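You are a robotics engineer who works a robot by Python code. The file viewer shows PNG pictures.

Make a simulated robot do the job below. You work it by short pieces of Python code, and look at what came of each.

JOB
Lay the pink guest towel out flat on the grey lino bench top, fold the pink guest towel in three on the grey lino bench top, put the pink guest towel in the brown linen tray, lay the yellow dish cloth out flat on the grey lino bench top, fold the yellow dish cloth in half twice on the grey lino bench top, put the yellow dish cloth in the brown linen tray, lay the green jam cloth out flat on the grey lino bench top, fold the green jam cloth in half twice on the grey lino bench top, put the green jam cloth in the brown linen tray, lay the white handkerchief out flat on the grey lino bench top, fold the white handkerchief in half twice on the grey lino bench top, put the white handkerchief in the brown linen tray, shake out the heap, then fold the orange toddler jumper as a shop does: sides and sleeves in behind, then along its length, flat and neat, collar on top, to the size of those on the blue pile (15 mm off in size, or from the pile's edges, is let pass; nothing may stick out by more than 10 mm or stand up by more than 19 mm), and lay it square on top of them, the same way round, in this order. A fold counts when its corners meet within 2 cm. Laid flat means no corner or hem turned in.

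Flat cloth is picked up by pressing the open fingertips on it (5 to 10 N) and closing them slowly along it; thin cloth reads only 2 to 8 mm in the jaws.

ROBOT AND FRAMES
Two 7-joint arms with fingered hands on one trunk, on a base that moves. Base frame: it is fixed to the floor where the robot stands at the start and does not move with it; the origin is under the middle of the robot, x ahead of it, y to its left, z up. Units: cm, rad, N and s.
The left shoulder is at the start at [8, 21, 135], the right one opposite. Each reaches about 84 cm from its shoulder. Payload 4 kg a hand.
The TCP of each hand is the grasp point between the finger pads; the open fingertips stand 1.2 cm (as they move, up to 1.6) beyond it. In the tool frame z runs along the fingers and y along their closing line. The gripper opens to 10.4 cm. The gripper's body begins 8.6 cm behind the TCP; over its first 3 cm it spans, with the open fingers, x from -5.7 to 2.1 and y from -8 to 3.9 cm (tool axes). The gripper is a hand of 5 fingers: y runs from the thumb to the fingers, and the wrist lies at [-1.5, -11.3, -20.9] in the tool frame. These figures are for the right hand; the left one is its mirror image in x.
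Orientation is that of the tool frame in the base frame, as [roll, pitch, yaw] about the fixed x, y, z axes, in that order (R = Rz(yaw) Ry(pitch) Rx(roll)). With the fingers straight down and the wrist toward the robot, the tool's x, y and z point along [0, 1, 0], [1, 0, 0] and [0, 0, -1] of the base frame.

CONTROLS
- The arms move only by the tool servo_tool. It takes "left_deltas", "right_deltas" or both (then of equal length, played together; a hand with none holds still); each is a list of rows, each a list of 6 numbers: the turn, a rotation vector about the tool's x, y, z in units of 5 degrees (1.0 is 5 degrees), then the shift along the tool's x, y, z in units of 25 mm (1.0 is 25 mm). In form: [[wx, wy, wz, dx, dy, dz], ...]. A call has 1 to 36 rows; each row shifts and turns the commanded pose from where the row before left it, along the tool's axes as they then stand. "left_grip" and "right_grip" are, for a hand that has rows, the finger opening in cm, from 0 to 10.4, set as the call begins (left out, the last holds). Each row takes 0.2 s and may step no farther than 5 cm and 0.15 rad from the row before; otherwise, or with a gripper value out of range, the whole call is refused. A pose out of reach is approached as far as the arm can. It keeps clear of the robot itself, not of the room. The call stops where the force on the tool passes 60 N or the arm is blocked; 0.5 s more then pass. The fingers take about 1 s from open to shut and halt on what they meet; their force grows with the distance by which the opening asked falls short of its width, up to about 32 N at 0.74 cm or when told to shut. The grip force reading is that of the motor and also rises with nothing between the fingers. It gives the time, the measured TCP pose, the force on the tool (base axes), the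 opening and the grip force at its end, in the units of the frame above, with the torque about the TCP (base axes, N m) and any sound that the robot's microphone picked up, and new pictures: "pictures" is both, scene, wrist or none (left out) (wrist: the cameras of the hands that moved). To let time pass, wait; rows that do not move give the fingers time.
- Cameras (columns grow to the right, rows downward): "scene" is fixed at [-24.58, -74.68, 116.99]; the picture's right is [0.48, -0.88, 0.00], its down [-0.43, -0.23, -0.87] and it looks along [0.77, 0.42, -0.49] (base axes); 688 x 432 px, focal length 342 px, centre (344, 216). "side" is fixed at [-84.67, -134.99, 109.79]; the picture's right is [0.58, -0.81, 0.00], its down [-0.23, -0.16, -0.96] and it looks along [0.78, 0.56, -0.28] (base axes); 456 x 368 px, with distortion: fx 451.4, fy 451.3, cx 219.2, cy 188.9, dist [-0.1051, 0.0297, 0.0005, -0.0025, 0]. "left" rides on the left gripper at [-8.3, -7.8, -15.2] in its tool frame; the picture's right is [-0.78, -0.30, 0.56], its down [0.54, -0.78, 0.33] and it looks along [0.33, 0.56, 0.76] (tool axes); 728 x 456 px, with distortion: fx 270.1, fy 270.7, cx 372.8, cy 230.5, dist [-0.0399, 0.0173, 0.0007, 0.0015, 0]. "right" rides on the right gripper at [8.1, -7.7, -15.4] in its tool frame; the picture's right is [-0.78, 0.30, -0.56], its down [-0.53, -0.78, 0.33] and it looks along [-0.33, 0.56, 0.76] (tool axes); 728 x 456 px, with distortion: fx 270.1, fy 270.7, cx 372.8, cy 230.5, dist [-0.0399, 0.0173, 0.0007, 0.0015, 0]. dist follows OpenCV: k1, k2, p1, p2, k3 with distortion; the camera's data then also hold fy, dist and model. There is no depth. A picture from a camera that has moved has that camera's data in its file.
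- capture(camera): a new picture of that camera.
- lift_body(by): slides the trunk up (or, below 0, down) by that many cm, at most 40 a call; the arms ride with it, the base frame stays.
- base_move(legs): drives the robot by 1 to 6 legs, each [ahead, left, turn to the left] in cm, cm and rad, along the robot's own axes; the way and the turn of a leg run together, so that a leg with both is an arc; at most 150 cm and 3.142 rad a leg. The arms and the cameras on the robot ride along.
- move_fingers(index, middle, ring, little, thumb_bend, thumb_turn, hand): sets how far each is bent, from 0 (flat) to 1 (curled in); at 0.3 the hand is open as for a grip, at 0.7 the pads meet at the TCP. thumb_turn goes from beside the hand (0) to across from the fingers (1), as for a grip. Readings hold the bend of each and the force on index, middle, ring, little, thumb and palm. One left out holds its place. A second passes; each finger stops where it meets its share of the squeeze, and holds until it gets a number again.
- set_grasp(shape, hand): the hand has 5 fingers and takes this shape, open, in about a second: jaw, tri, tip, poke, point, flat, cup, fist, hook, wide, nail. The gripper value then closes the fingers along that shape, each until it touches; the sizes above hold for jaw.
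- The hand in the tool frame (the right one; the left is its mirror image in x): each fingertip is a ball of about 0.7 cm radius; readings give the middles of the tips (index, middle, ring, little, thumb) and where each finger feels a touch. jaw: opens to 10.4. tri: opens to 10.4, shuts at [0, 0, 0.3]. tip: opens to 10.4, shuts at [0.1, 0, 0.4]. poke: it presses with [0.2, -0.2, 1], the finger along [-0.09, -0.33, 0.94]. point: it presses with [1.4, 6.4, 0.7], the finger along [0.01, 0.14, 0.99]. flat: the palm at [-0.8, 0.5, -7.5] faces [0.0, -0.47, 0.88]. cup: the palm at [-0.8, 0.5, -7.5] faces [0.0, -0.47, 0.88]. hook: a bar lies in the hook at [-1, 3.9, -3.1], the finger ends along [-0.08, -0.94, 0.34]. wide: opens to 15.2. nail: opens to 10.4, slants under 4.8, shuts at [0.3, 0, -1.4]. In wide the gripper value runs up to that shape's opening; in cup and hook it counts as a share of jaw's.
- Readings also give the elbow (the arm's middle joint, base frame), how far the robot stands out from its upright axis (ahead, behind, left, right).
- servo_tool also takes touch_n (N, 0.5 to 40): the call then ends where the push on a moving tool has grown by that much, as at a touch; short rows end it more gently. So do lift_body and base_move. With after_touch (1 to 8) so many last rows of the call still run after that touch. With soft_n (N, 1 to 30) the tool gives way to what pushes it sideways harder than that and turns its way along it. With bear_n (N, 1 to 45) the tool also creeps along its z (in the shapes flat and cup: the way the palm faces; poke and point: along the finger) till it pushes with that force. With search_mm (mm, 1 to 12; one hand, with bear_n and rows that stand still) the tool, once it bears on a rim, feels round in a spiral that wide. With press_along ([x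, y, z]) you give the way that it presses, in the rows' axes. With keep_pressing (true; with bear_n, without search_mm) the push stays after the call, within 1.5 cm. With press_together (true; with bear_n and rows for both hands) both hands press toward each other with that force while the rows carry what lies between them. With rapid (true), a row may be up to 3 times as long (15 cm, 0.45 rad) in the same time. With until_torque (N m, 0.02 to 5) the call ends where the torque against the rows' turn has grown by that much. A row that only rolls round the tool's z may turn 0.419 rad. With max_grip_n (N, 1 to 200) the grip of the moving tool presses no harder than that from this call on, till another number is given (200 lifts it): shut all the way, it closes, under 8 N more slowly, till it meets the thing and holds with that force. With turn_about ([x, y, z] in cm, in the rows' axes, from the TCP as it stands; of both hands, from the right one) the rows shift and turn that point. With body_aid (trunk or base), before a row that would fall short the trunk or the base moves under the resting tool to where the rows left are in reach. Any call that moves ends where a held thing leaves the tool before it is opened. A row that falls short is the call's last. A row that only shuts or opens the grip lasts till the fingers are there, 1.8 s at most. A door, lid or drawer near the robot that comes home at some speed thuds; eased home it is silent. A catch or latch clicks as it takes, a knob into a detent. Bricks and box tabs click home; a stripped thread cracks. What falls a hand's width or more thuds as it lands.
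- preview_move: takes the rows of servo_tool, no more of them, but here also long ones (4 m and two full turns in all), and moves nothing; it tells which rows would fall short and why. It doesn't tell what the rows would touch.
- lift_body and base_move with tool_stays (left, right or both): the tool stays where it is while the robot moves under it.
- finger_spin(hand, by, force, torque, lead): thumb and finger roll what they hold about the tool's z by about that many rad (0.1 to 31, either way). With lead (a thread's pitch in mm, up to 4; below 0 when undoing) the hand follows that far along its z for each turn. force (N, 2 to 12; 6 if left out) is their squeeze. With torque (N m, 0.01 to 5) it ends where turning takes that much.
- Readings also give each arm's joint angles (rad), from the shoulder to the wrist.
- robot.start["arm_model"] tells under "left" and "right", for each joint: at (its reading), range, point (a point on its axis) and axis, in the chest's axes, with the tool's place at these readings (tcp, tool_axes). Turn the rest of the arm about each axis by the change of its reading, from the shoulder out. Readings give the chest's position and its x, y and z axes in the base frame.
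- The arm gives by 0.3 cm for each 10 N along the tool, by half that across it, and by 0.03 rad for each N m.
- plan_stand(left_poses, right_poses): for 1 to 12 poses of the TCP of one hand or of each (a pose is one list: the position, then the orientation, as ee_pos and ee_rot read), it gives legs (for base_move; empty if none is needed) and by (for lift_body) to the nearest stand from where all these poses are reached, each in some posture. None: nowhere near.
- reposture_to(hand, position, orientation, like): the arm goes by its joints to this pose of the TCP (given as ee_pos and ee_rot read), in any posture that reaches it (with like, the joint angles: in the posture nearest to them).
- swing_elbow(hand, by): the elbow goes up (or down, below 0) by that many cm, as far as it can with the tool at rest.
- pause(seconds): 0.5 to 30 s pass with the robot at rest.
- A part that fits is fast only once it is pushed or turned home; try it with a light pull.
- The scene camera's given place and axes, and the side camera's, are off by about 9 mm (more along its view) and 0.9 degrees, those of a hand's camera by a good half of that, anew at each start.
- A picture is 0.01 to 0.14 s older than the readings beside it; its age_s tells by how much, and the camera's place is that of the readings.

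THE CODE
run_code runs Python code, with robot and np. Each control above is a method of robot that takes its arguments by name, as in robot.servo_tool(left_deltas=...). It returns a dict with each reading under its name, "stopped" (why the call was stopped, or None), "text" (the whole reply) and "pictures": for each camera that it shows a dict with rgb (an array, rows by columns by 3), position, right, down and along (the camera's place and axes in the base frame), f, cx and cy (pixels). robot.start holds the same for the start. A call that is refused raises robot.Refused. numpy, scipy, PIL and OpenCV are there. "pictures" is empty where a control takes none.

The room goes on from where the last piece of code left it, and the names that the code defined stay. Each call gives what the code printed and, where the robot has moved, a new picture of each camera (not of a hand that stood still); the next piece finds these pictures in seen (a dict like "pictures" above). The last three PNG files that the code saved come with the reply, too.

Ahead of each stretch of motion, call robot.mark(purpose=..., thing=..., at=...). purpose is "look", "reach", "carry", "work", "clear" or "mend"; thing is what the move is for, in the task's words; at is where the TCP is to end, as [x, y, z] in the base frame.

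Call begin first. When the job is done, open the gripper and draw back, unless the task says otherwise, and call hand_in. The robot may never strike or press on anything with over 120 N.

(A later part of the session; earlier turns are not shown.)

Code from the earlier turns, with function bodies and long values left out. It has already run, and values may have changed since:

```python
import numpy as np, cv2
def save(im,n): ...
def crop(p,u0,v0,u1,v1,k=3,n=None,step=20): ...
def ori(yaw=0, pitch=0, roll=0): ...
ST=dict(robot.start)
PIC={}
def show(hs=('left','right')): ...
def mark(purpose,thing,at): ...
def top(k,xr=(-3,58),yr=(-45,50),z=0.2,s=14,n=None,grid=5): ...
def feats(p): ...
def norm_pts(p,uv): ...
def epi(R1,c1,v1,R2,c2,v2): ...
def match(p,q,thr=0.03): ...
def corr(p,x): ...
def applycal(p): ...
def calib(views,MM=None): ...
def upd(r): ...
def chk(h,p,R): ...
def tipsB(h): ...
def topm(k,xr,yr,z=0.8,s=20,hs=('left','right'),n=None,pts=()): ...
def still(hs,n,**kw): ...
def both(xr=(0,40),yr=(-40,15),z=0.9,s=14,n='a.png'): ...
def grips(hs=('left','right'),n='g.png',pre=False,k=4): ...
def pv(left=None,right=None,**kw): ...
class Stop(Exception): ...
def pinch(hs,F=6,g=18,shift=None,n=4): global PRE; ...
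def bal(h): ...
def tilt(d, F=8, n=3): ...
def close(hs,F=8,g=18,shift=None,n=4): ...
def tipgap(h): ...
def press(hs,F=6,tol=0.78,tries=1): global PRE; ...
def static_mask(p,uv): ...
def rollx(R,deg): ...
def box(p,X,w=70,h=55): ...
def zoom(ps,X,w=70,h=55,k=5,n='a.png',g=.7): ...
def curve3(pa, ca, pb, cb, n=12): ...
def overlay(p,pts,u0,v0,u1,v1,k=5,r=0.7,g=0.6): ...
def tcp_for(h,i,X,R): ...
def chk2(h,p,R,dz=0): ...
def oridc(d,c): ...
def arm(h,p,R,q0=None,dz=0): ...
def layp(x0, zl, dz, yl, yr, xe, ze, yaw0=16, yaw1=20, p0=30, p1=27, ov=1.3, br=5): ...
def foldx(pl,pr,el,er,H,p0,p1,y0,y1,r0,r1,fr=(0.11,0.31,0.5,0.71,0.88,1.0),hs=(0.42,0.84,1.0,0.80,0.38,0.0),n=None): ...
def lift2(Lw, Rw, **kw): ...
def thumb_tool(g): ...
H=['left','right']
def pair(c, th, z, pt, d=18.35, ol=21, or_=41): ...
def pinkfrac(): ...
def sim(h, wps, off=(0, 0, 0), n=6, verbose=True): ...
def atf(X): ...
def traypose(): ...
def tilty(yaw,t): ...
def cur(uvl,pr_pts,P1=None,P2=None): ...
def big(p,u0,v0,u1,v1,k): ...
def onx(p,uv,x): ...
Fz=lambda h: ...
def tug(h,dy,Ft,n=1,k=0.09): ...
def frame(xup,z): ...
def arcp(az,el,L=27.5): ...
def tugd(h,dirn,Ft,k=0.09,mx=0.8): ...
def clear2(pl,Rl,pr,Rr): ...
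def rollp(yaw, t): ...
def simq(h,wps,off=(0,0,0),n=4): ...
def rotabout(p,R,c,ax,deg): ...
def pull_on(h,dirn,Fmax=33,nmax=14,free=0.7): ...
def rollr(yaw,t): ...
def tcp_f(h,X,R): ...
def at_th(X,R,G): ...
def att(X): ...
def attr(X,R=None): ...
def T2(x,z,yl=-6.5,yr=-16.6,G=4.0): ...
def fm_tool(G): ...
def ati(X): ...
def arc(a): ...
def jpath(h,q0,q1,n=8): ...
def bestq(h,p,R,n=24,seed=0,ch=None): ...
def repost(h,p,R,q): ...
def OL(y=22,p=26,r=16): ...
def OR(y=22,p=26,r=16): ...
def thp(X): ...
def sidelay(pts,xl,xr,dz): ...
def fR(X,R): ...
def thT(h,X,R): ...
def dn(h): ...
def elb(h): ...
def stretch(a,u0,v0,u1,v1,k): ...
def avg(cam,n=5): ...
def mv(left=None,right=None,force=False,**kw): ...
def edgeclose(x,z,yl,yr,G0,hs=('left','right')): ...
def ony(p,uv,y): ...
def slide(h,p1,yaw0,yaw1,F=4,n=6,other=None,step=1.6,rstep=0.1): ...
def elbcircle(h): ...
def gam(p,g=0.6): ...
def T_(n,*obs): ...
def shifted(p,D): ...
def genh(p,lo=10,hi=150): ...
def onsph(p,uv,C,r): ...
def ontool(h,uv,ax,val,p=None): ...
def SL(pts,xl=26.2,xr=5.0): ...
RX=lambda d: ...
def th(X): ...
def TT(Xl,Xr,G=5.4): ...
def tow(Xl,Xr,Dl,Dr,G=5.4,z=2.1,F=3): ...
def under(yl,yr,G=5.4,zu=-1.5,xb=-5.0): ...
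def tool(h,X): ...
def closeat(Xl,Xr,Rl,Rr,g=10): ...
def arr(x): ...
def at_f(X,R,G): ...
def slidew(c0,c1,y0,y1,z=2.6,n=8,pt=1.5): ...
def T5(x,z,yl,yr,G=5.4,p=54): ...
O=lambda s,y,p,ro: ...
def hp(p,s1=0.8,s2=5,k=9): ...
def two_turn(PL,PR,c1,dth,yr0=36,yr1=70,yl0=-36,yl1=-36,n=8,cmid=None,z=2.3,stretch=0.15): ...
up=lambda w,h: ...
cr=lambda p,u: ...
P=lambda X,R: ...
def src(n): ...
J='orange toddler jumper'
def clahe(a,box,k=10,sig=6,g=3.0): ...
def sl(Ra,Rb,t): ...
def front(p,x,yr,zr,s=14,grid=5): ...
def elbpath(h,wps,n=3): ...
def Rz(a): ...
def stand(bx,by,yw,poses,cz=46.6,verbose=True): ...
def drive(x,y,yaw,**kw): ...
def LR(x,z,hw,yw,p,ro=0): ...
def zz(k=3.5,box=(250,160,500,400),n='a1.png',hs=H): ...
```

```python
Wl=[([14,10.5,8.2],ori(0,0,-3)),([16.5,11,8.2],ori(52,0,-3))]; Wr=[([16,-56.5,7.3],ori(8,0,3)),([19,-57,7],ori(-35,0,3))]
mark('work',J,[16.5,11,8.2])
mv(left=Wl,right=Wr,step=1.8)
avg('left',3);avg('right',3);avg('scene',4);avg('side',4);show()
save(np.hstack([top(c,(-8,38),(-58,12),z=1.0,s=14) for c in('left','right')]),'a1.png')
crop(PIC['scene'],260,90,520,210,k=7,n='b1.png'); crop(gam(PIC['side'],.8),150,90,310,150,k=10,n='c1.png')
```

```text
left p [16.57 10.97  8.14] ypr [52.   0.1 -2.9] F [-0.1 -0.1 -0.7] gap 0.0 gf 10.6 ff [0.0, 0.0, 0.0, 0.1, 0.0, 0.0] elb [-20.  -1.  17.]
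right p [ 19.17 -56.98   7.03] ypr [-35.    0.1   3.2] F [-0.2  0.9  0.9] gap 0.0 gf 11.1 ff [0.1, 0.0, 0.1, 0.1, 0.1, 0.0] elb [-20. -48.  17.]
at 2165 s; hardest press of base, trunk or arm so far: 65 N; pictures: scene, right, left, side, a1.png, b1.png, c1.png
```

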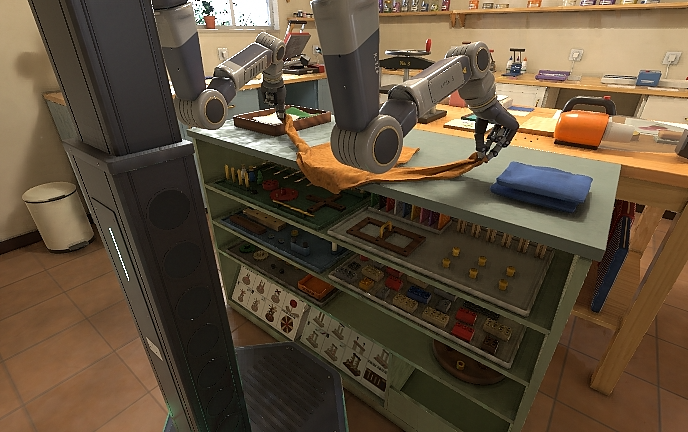

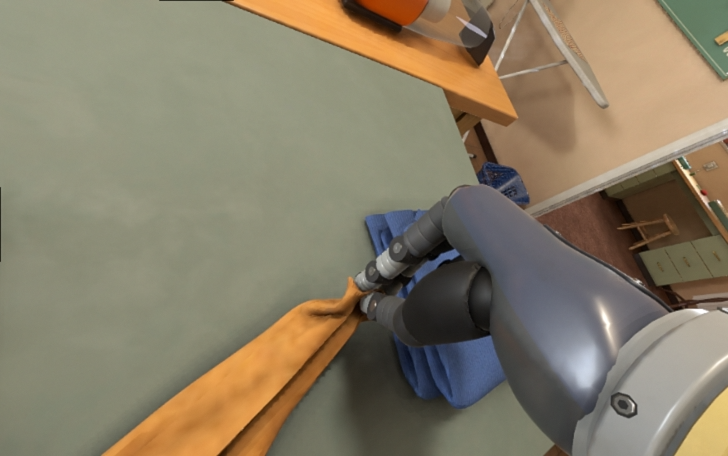

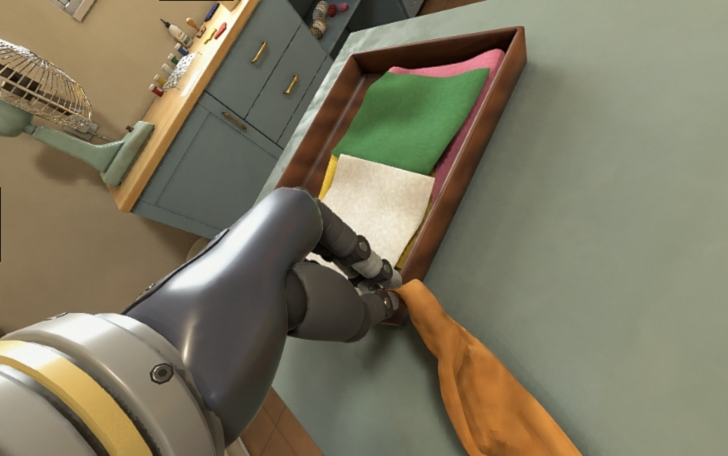

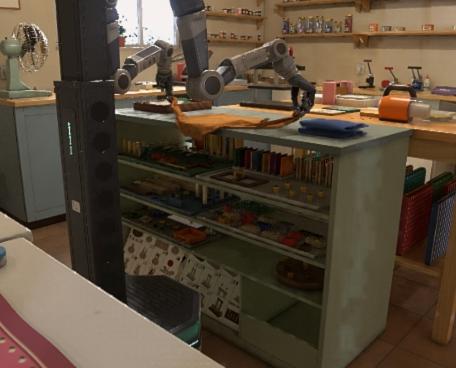

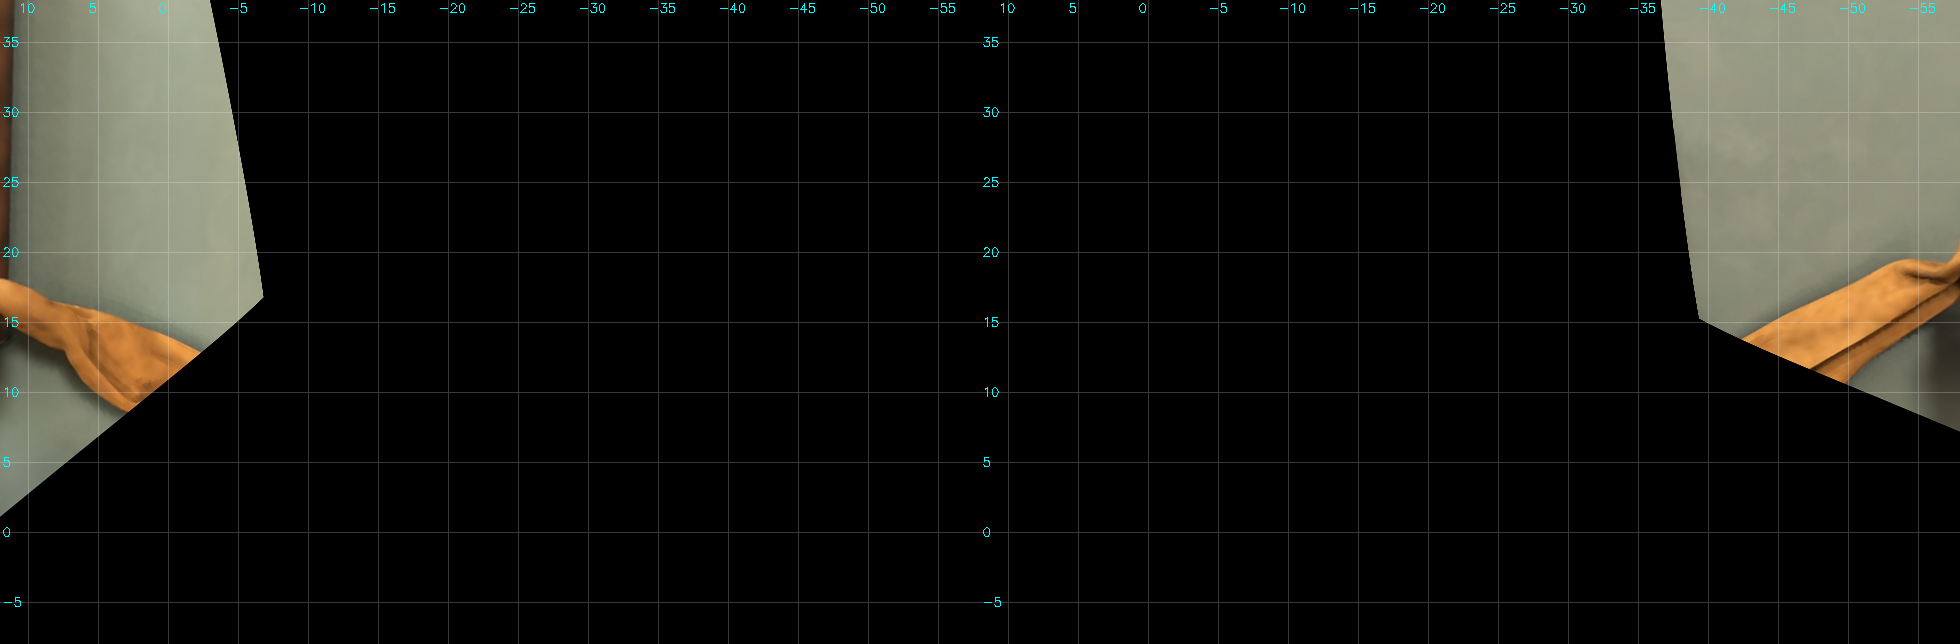

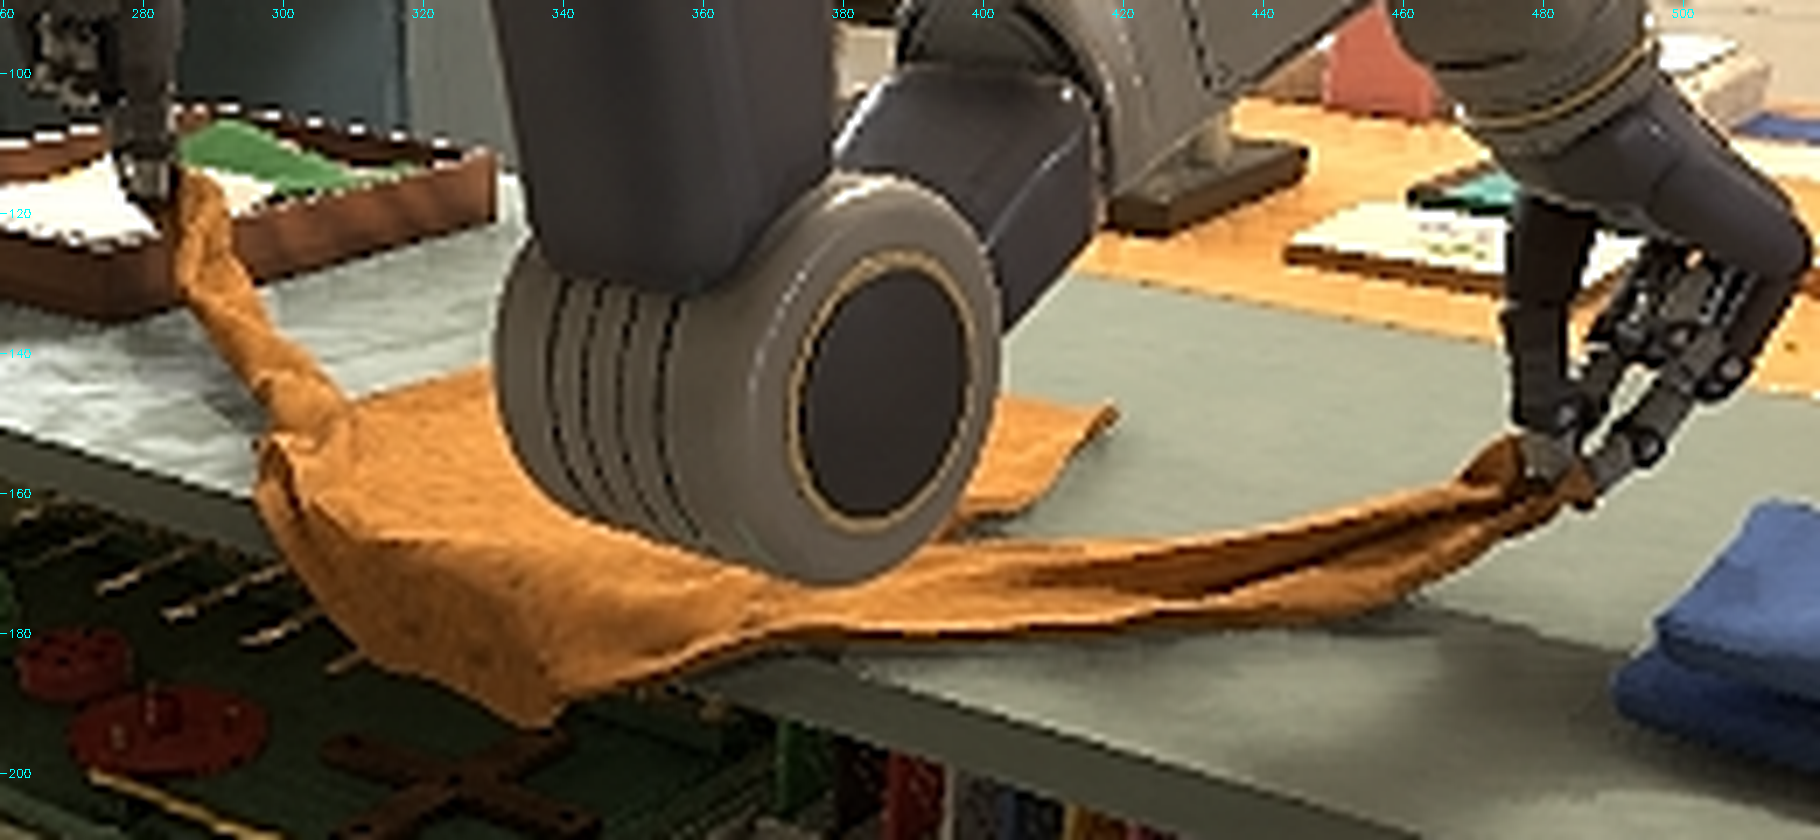

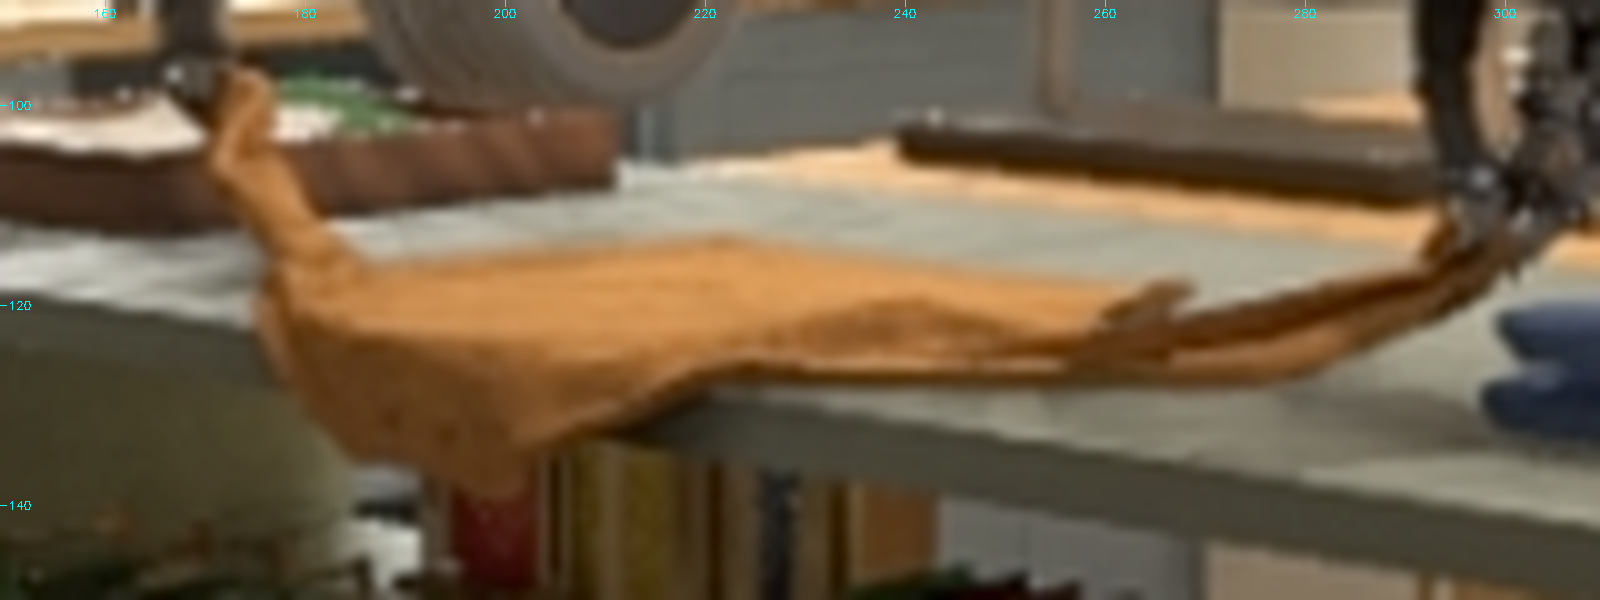

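```python
mark('mend',J,[4,-4,13])
mv(left=[([16,8.5,6.2],ori(60,0,-3)),([15,6.5,3.6],ori(64,0,-3))],step=1.5)
r=lift2([([14.6,6.0,4.4],ori(64,0,-3)),([13,4.5,11],ori(50,0,-3)),([8,-1,15],ori(0,2,-3)),([4,-5,14],ori(-50,4,-3))],None,lg=3.2,step=2.5)
avg('left',3);avg('scene',4);show()
save(top('left',(-8,34),(-44,14),z=1.0,s=28),'a1.png')
```

```text
left p [ 4.03 -5.12 14.03] ypr [-49.9   4.3  -2.8] F [ 0.7 -0.5  0.3] gap 3.36 gf 0.0 ff [0.1, 0.0, 0.0, 0.0, 0.0, 0.1] elb [-25.  -3.  16.]
right p [ 19.15 -56.98   7.04] ypr [-34.9   0.1   3.3] F [ 0.3  0.8 -0.2] gap 0.0 gf 10.5 ff [0.1, 0.0, 0.0, 0.1, 0.1, 0.1] elb [-20. -48.  17.]
at 2170 s; hardest press of base, trunk or arm so far: 65 N; pictures: scene, left, side, a1.png
```

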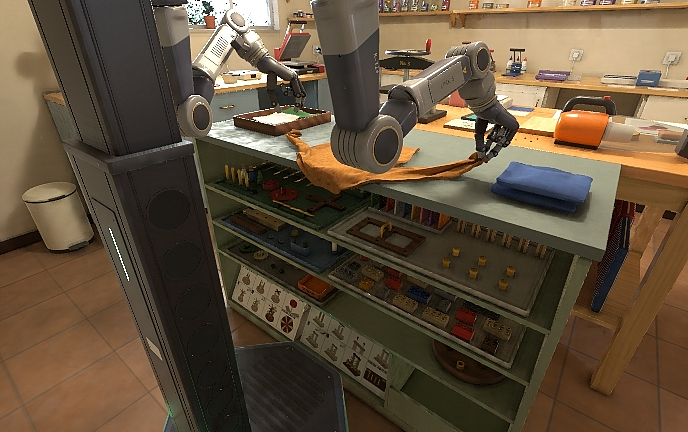

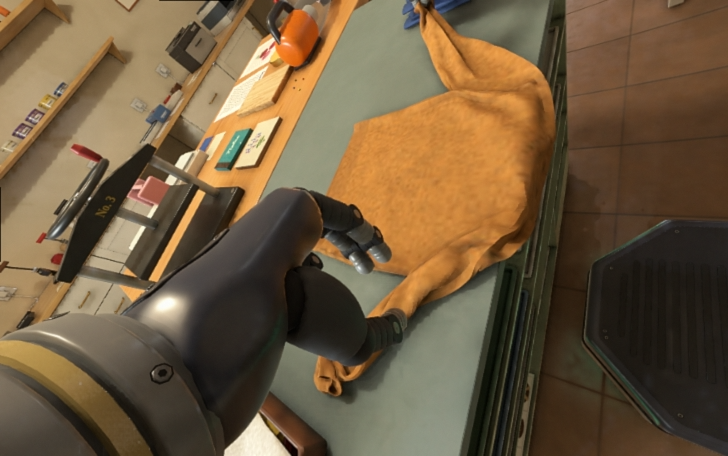

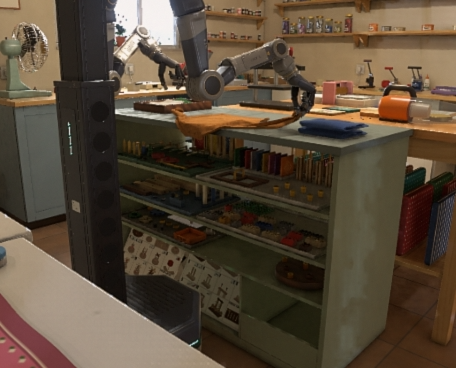

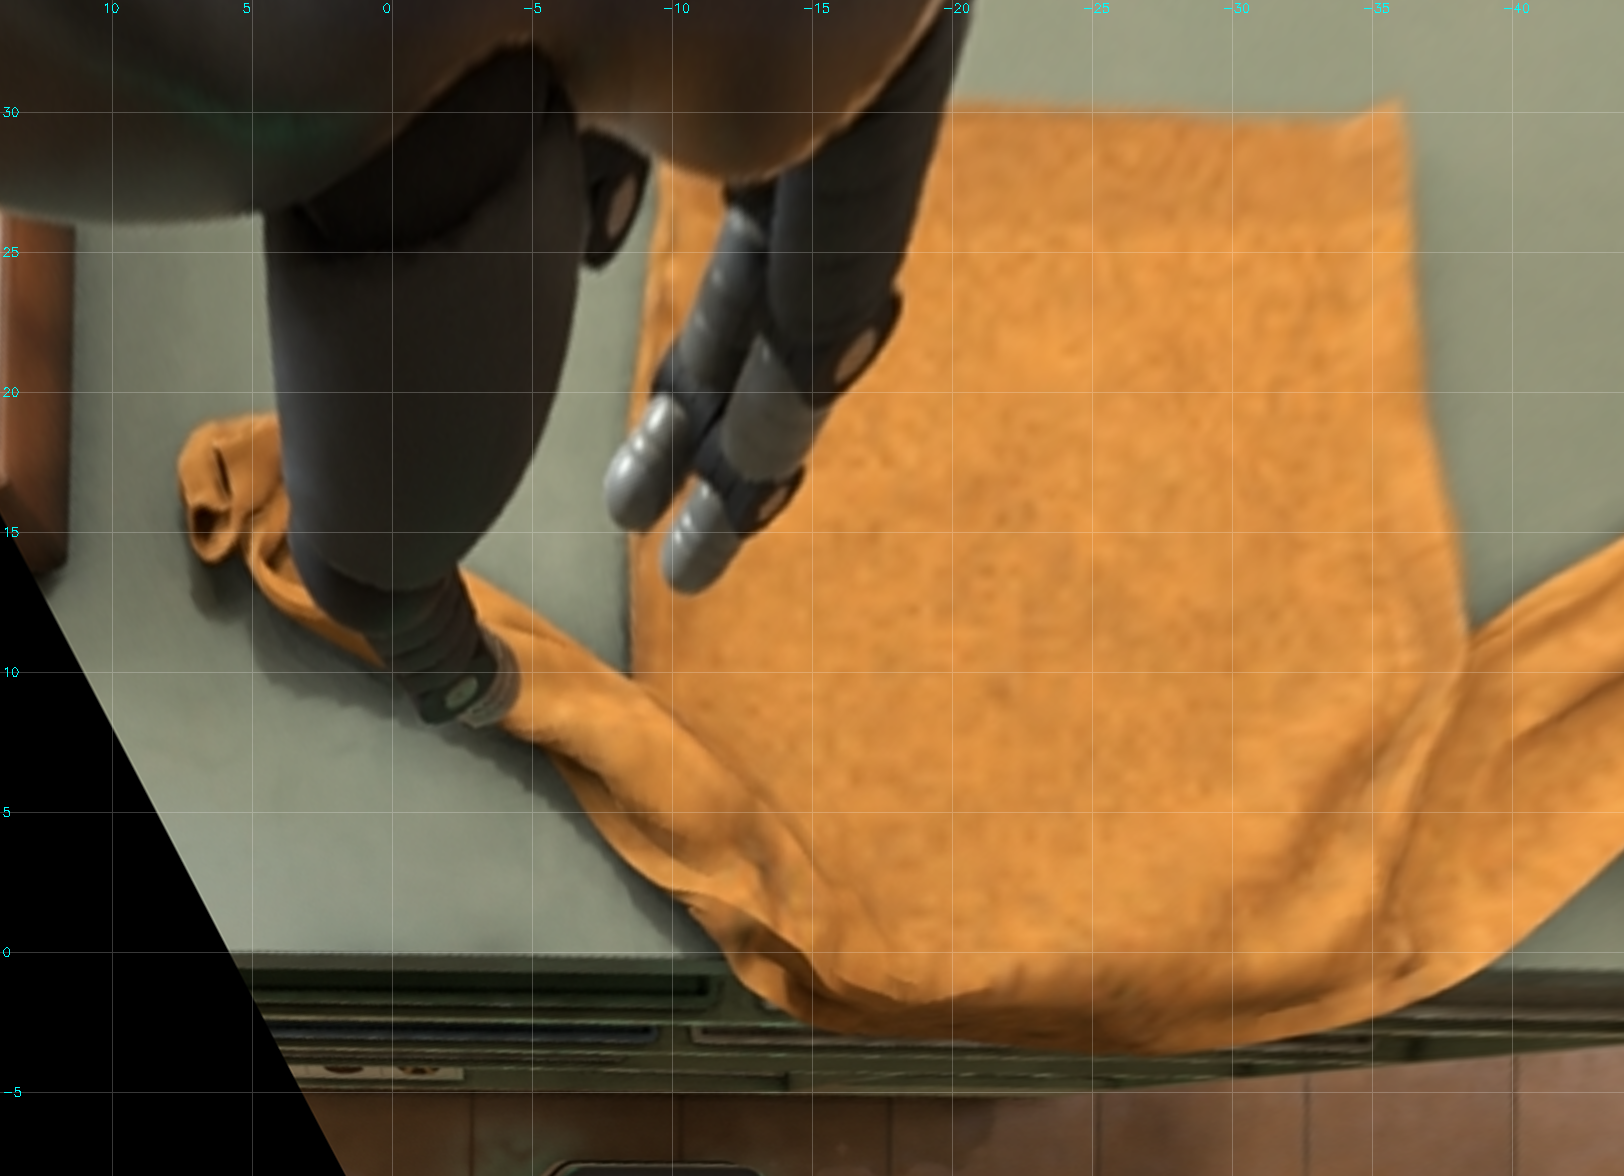

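```python
avg('left',8);avg('scene',10)
crop(gam(PIC['left'],.85),395,150,565,325,k=9,n='a1.png')
crop(gam(PIC['scene'],.85),280,120,345,195,k=16,n='b1.png',step=10)
```

```text
at 2170 s; hardest press of base, trunk or arm so far: 65 N; pictures: a1.png, b1.png
```

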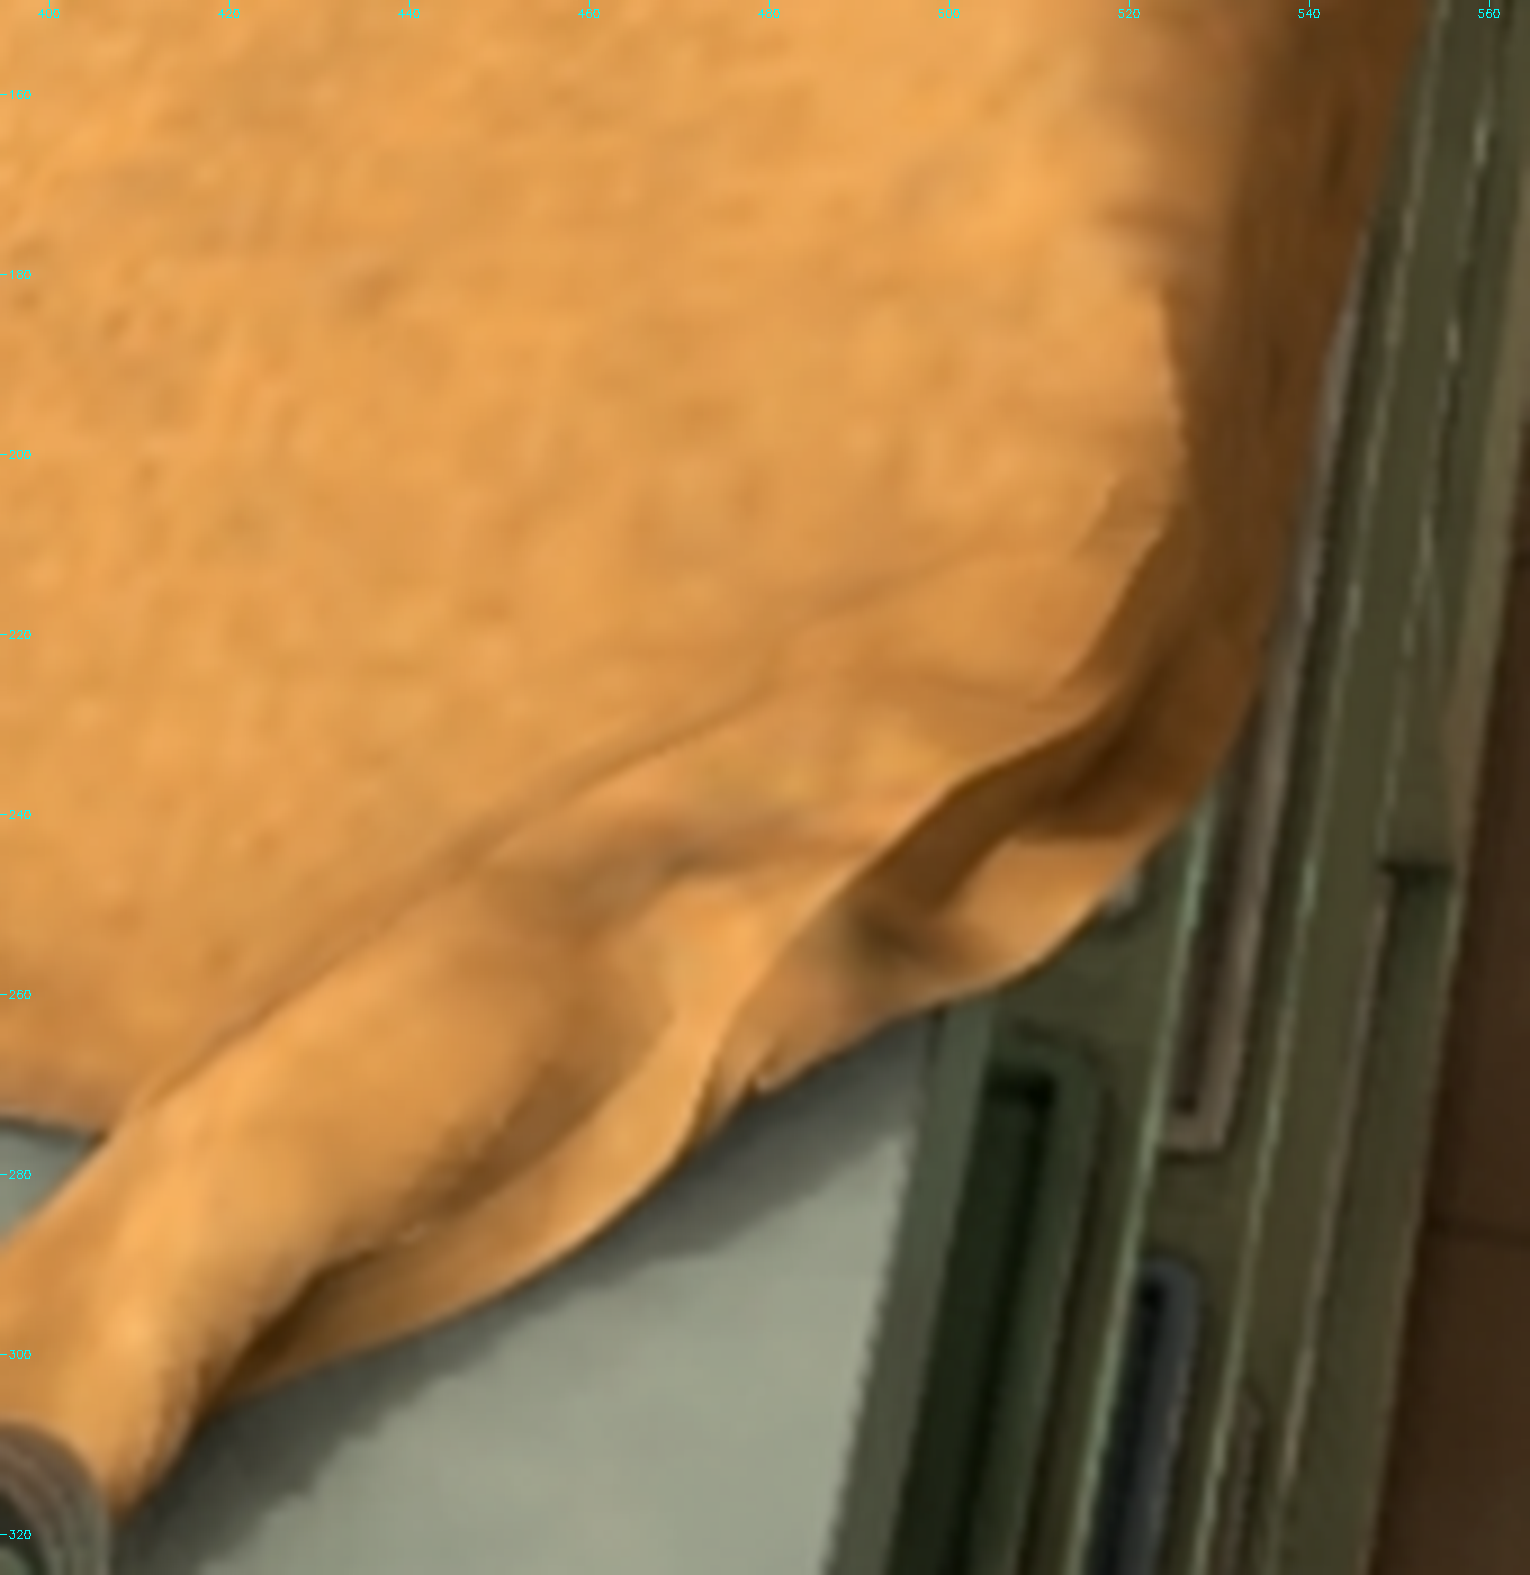

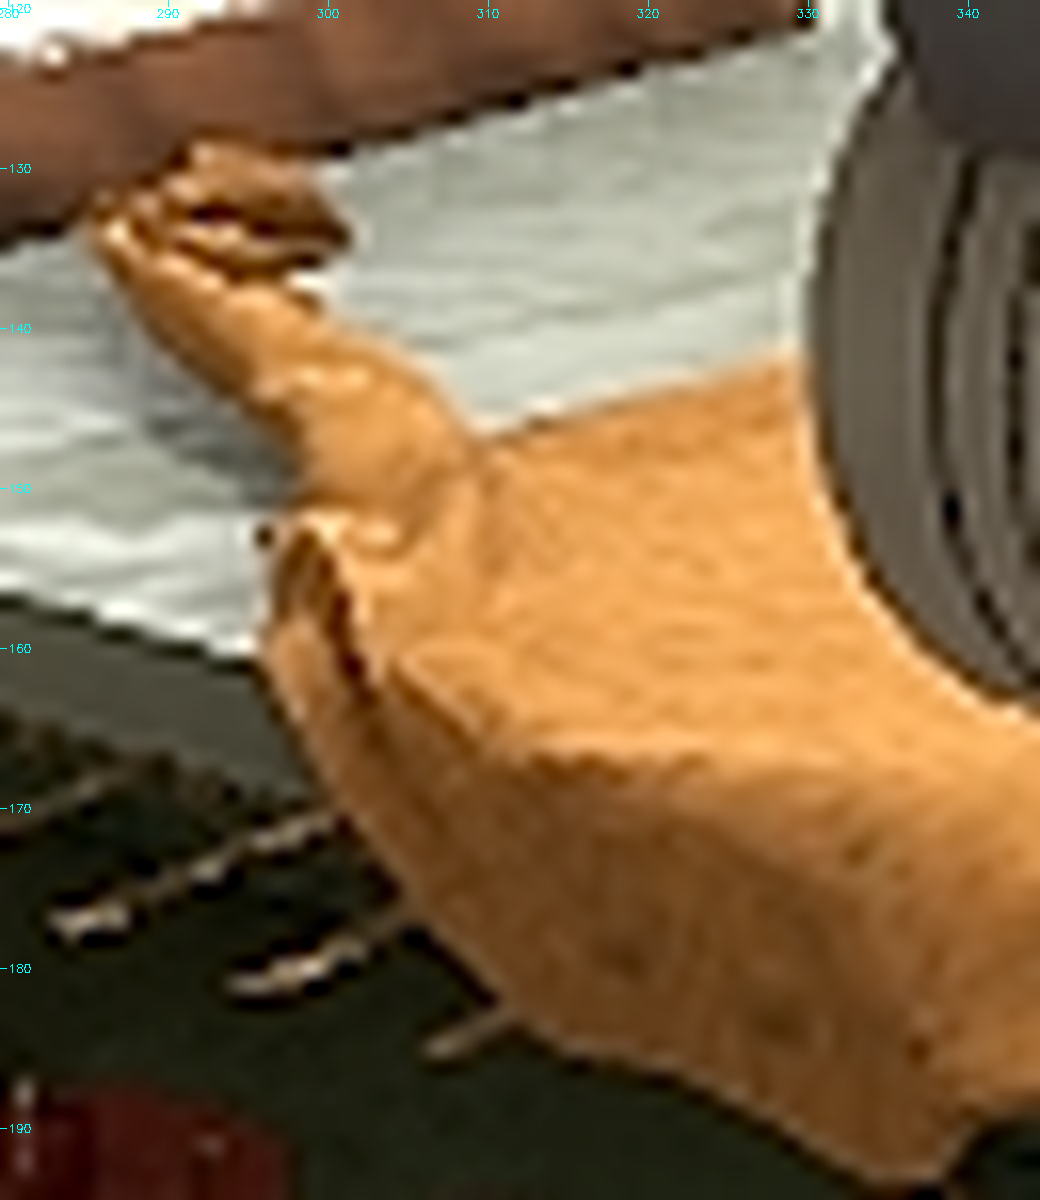

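```python
QN={h:ST[h+'_joint angles'] for h in H}
poses=[('left',[0.5,-11.5,2.5],ori(-53,12,-3)),('left',[0,-20,4],ori(-45,12,-3)),('right',[28,-10.3,2.3],ori(80,0,-10)),('right',[28,-16,3.5],ori(85,0,-10))]
for b in((-33.6,-24,0),(-33,-24,18),(-34,-22,25),(-33,-26,25)): stand(*b,poses)
```

```text
(-33.6, -24, 0)
   ('left', 0.0, 0.65, 6, np.float64(32.7), [-2.0, 18.0, -28.0])
   ('left', 0.0, 0.6, 4, np.float64(30.0), [-5.0, 17.0, -27.0])
   ('right', 0.0, 0.05, 4, np.float64(59.8), [31.0, -9.0, -15.0])
   ('right', 0.0, 0.36, 4, np.float64(58.0), [31.0, -15.0, -18.0])
(-33, -24, 18)
   ('left', 0.0, 0.7, 6, np.float64(36.5), [4.0, 21.0, -30.0])
   ('left', 0.0, 0.76, 4, np.float64(34.1), [1.0, 22.0, -29.0])
   ('right', 0.0, 0.82, 4, np.float64(52.9), [26.0, -22.0, -24.0])
   ('right', 0.0, 0.85, 6, np.float64(51.2), [24.0, -25.0, -25.0])
(-34, -22, 25)
   ('left', 0.0, 0.78, 6, np.float64(39.0), [7.0, 22.0, -30.0])
   ('left', 0.0, 0.88, 4, np.float64(37.0), [7.0, 22.0, -30.0])
   ('right', 0.0, 0.92, 6, np.float64(50.7), [23.0, -25.0, -26.0])
   ('right', 0.0, 0.78, 6, np.float64(49.3), [21.0, -28.0, -26.0])
(-33, -26, 25)
   ('left', 0.0, 0.68, 6, np.float64(38.7), [7.0, 22.0, -30.0])
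   ('left', 0.0, 0.83, 4, np.float64(35.7), [4.0, 22.0, -30.0])
   ('right', 0.0, 0.92, 4, np.float64(51.4), [24.0, -24.0, -25.0])
   ('right', 0.0, 0.81, 6, np.float64(49.5), [22.0, -26.0, -26.0])
at 2170 s; hardest press of base, trunk or arm so far: 65 N; pictures: none, as the robot has not moved
```

```python
mark('clear',J,[18,-48,14])
mv(right=[([19.5,-56.6,3.2],ori(-35,0,3))],step=1.5)
r=lift2(None,[([19.3,-56.2,4.2],ori(-35,0,3)),([18.5,-53,12],ori(-15,0,0)),([21,-38,15],ori(35,0,-5))],rg=3.2,step=3)
mark('reach',J,[0.5,-11.5,3])
drive(-33.3,-24,15)
mv(left=[([0,-9.5,8.5],ori(-53,10,-3))],right=[([27,-11.5,8.5],ori(80,0,-6))],lg=3.6,rg=4)
avg('left',3);avg('right',3);show()
save(np.hstack([top(c,(-8,36),(-42,12),z=1.0,s=18) for c in('left','right')]),'a1.png')
```

```text
base None [-33.3 -23.8  46.4] 15.0
left p [-0.06 -9.56  8.47] ypr [-53.3  10.   -2.9] F [ 0.5 -0.3  0.2] gap 3.67 gf 0.0 ff [0.1, 0.0, 0.0, 0.0, 0.0, 0.0] elb [-34.  -2.  16.]
right p [ 27.08 -11.45   8.51] ypr [80.1 -0.3 -5.8] F [-0.2 -0.1  0.4] gap 3.96 gf 0.1 ff [0.1, 0.0, 0.1, 0.0, 0.1, 0.0] elb [ -0. -39.  24.]
at 2177 s; hardest press of base, trunk or arm so far: 65 N; pictures: scene, right, left, side, a1.png
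```

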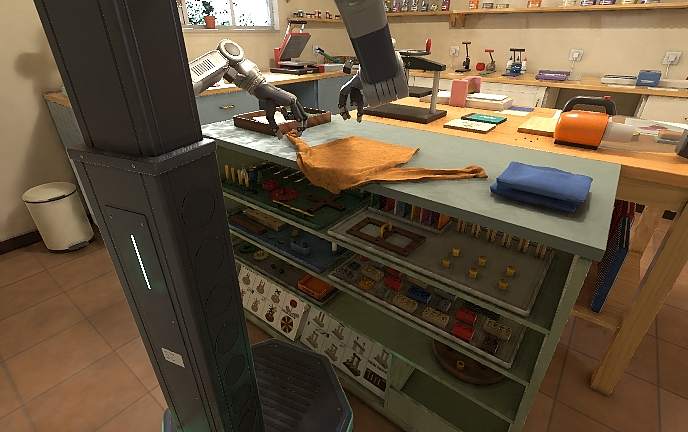

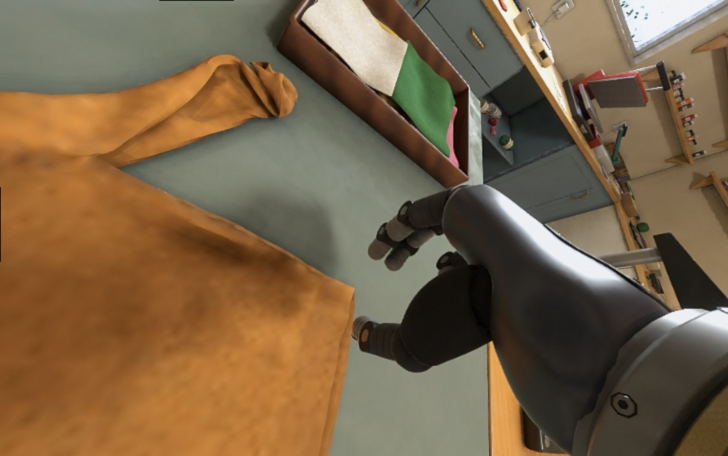

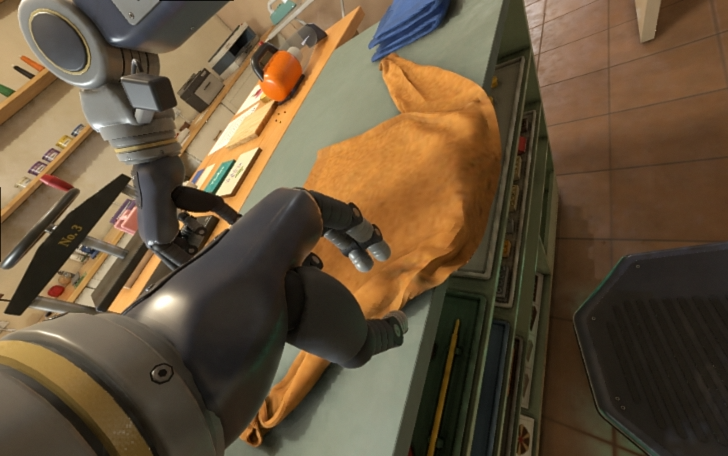

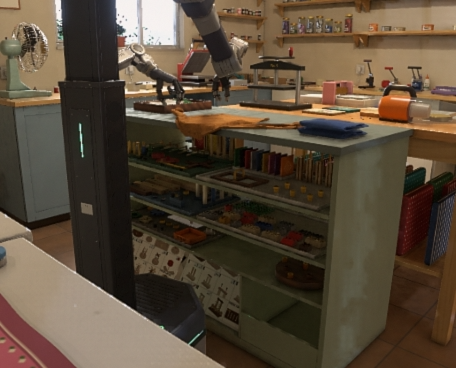

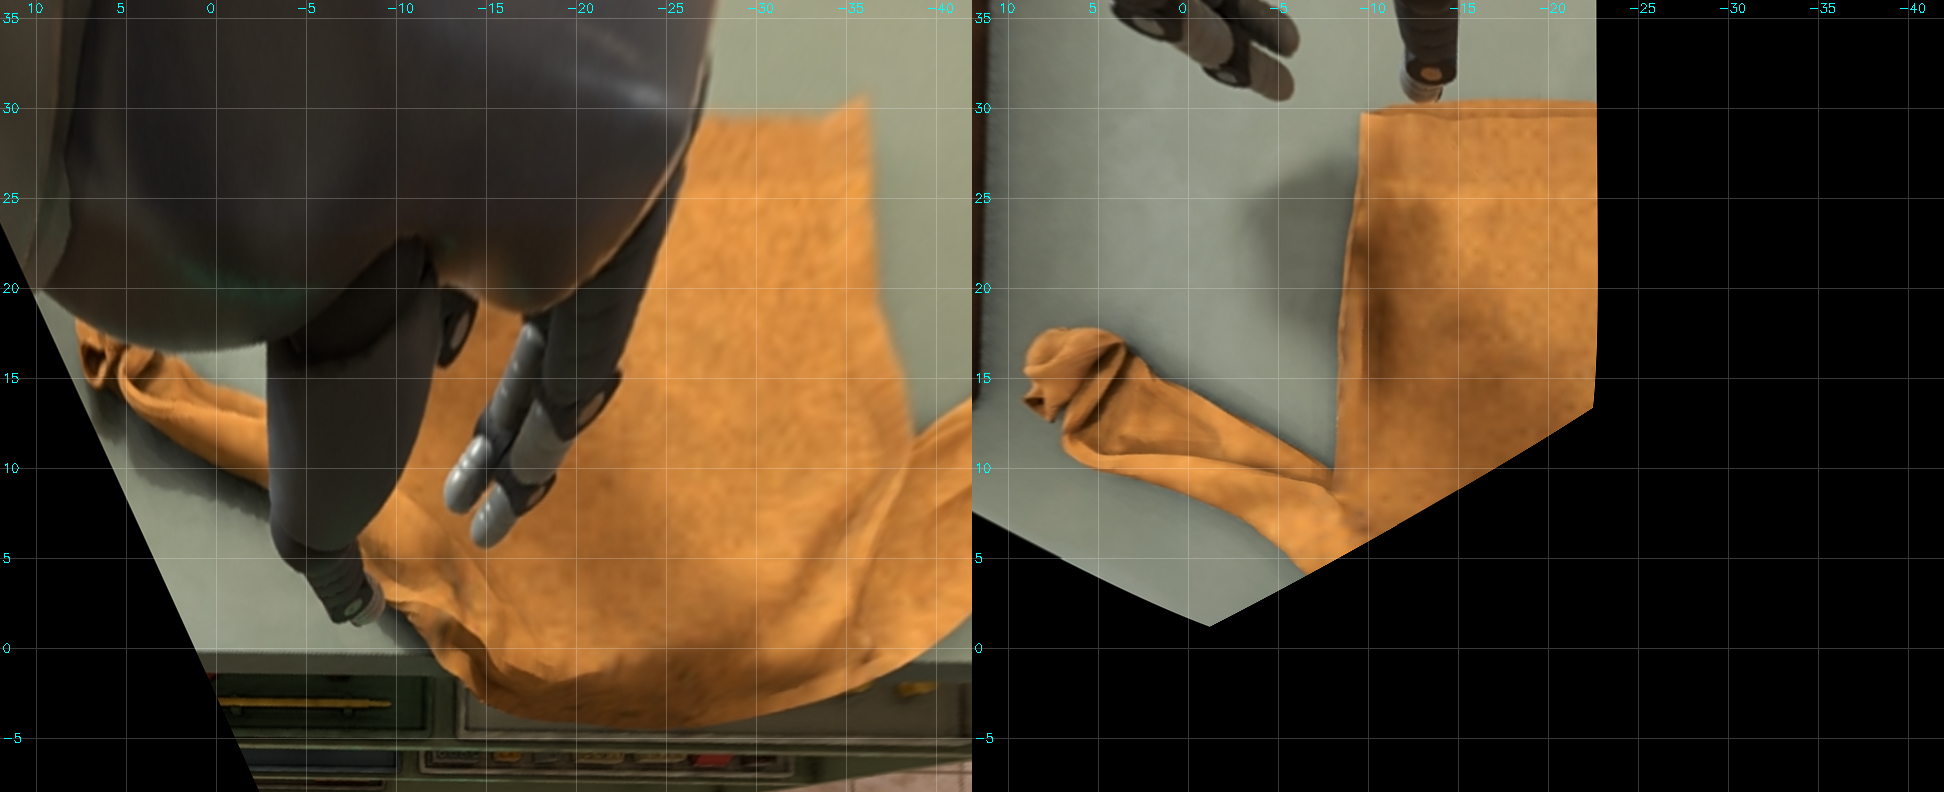

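```python
avg('left',6);avg('scene',6); J_L6=PIC['left'];J_R6=PIC['right']
crop(gam(PIC['left'],.85),370,190,510,340,k=10,n='a1.png')
crop(gam(PIC['scene'],.85),270,120,345,195,k=16,n='b1.png',step=10)
print(tipsB('left').round(1))
```

```text
[[  0.7 -12.1   8.6]
 [  2.1 -11.2   8.5]
 [  1.2  -6.6  13.6]
 [  1.9  -5.7  14.1]
 [ -1.6  -7.6   7.7]]
at 2177 s; hardest press of base, trunk or arm so far: 65 N; pictures: a1.png, b1.png
```

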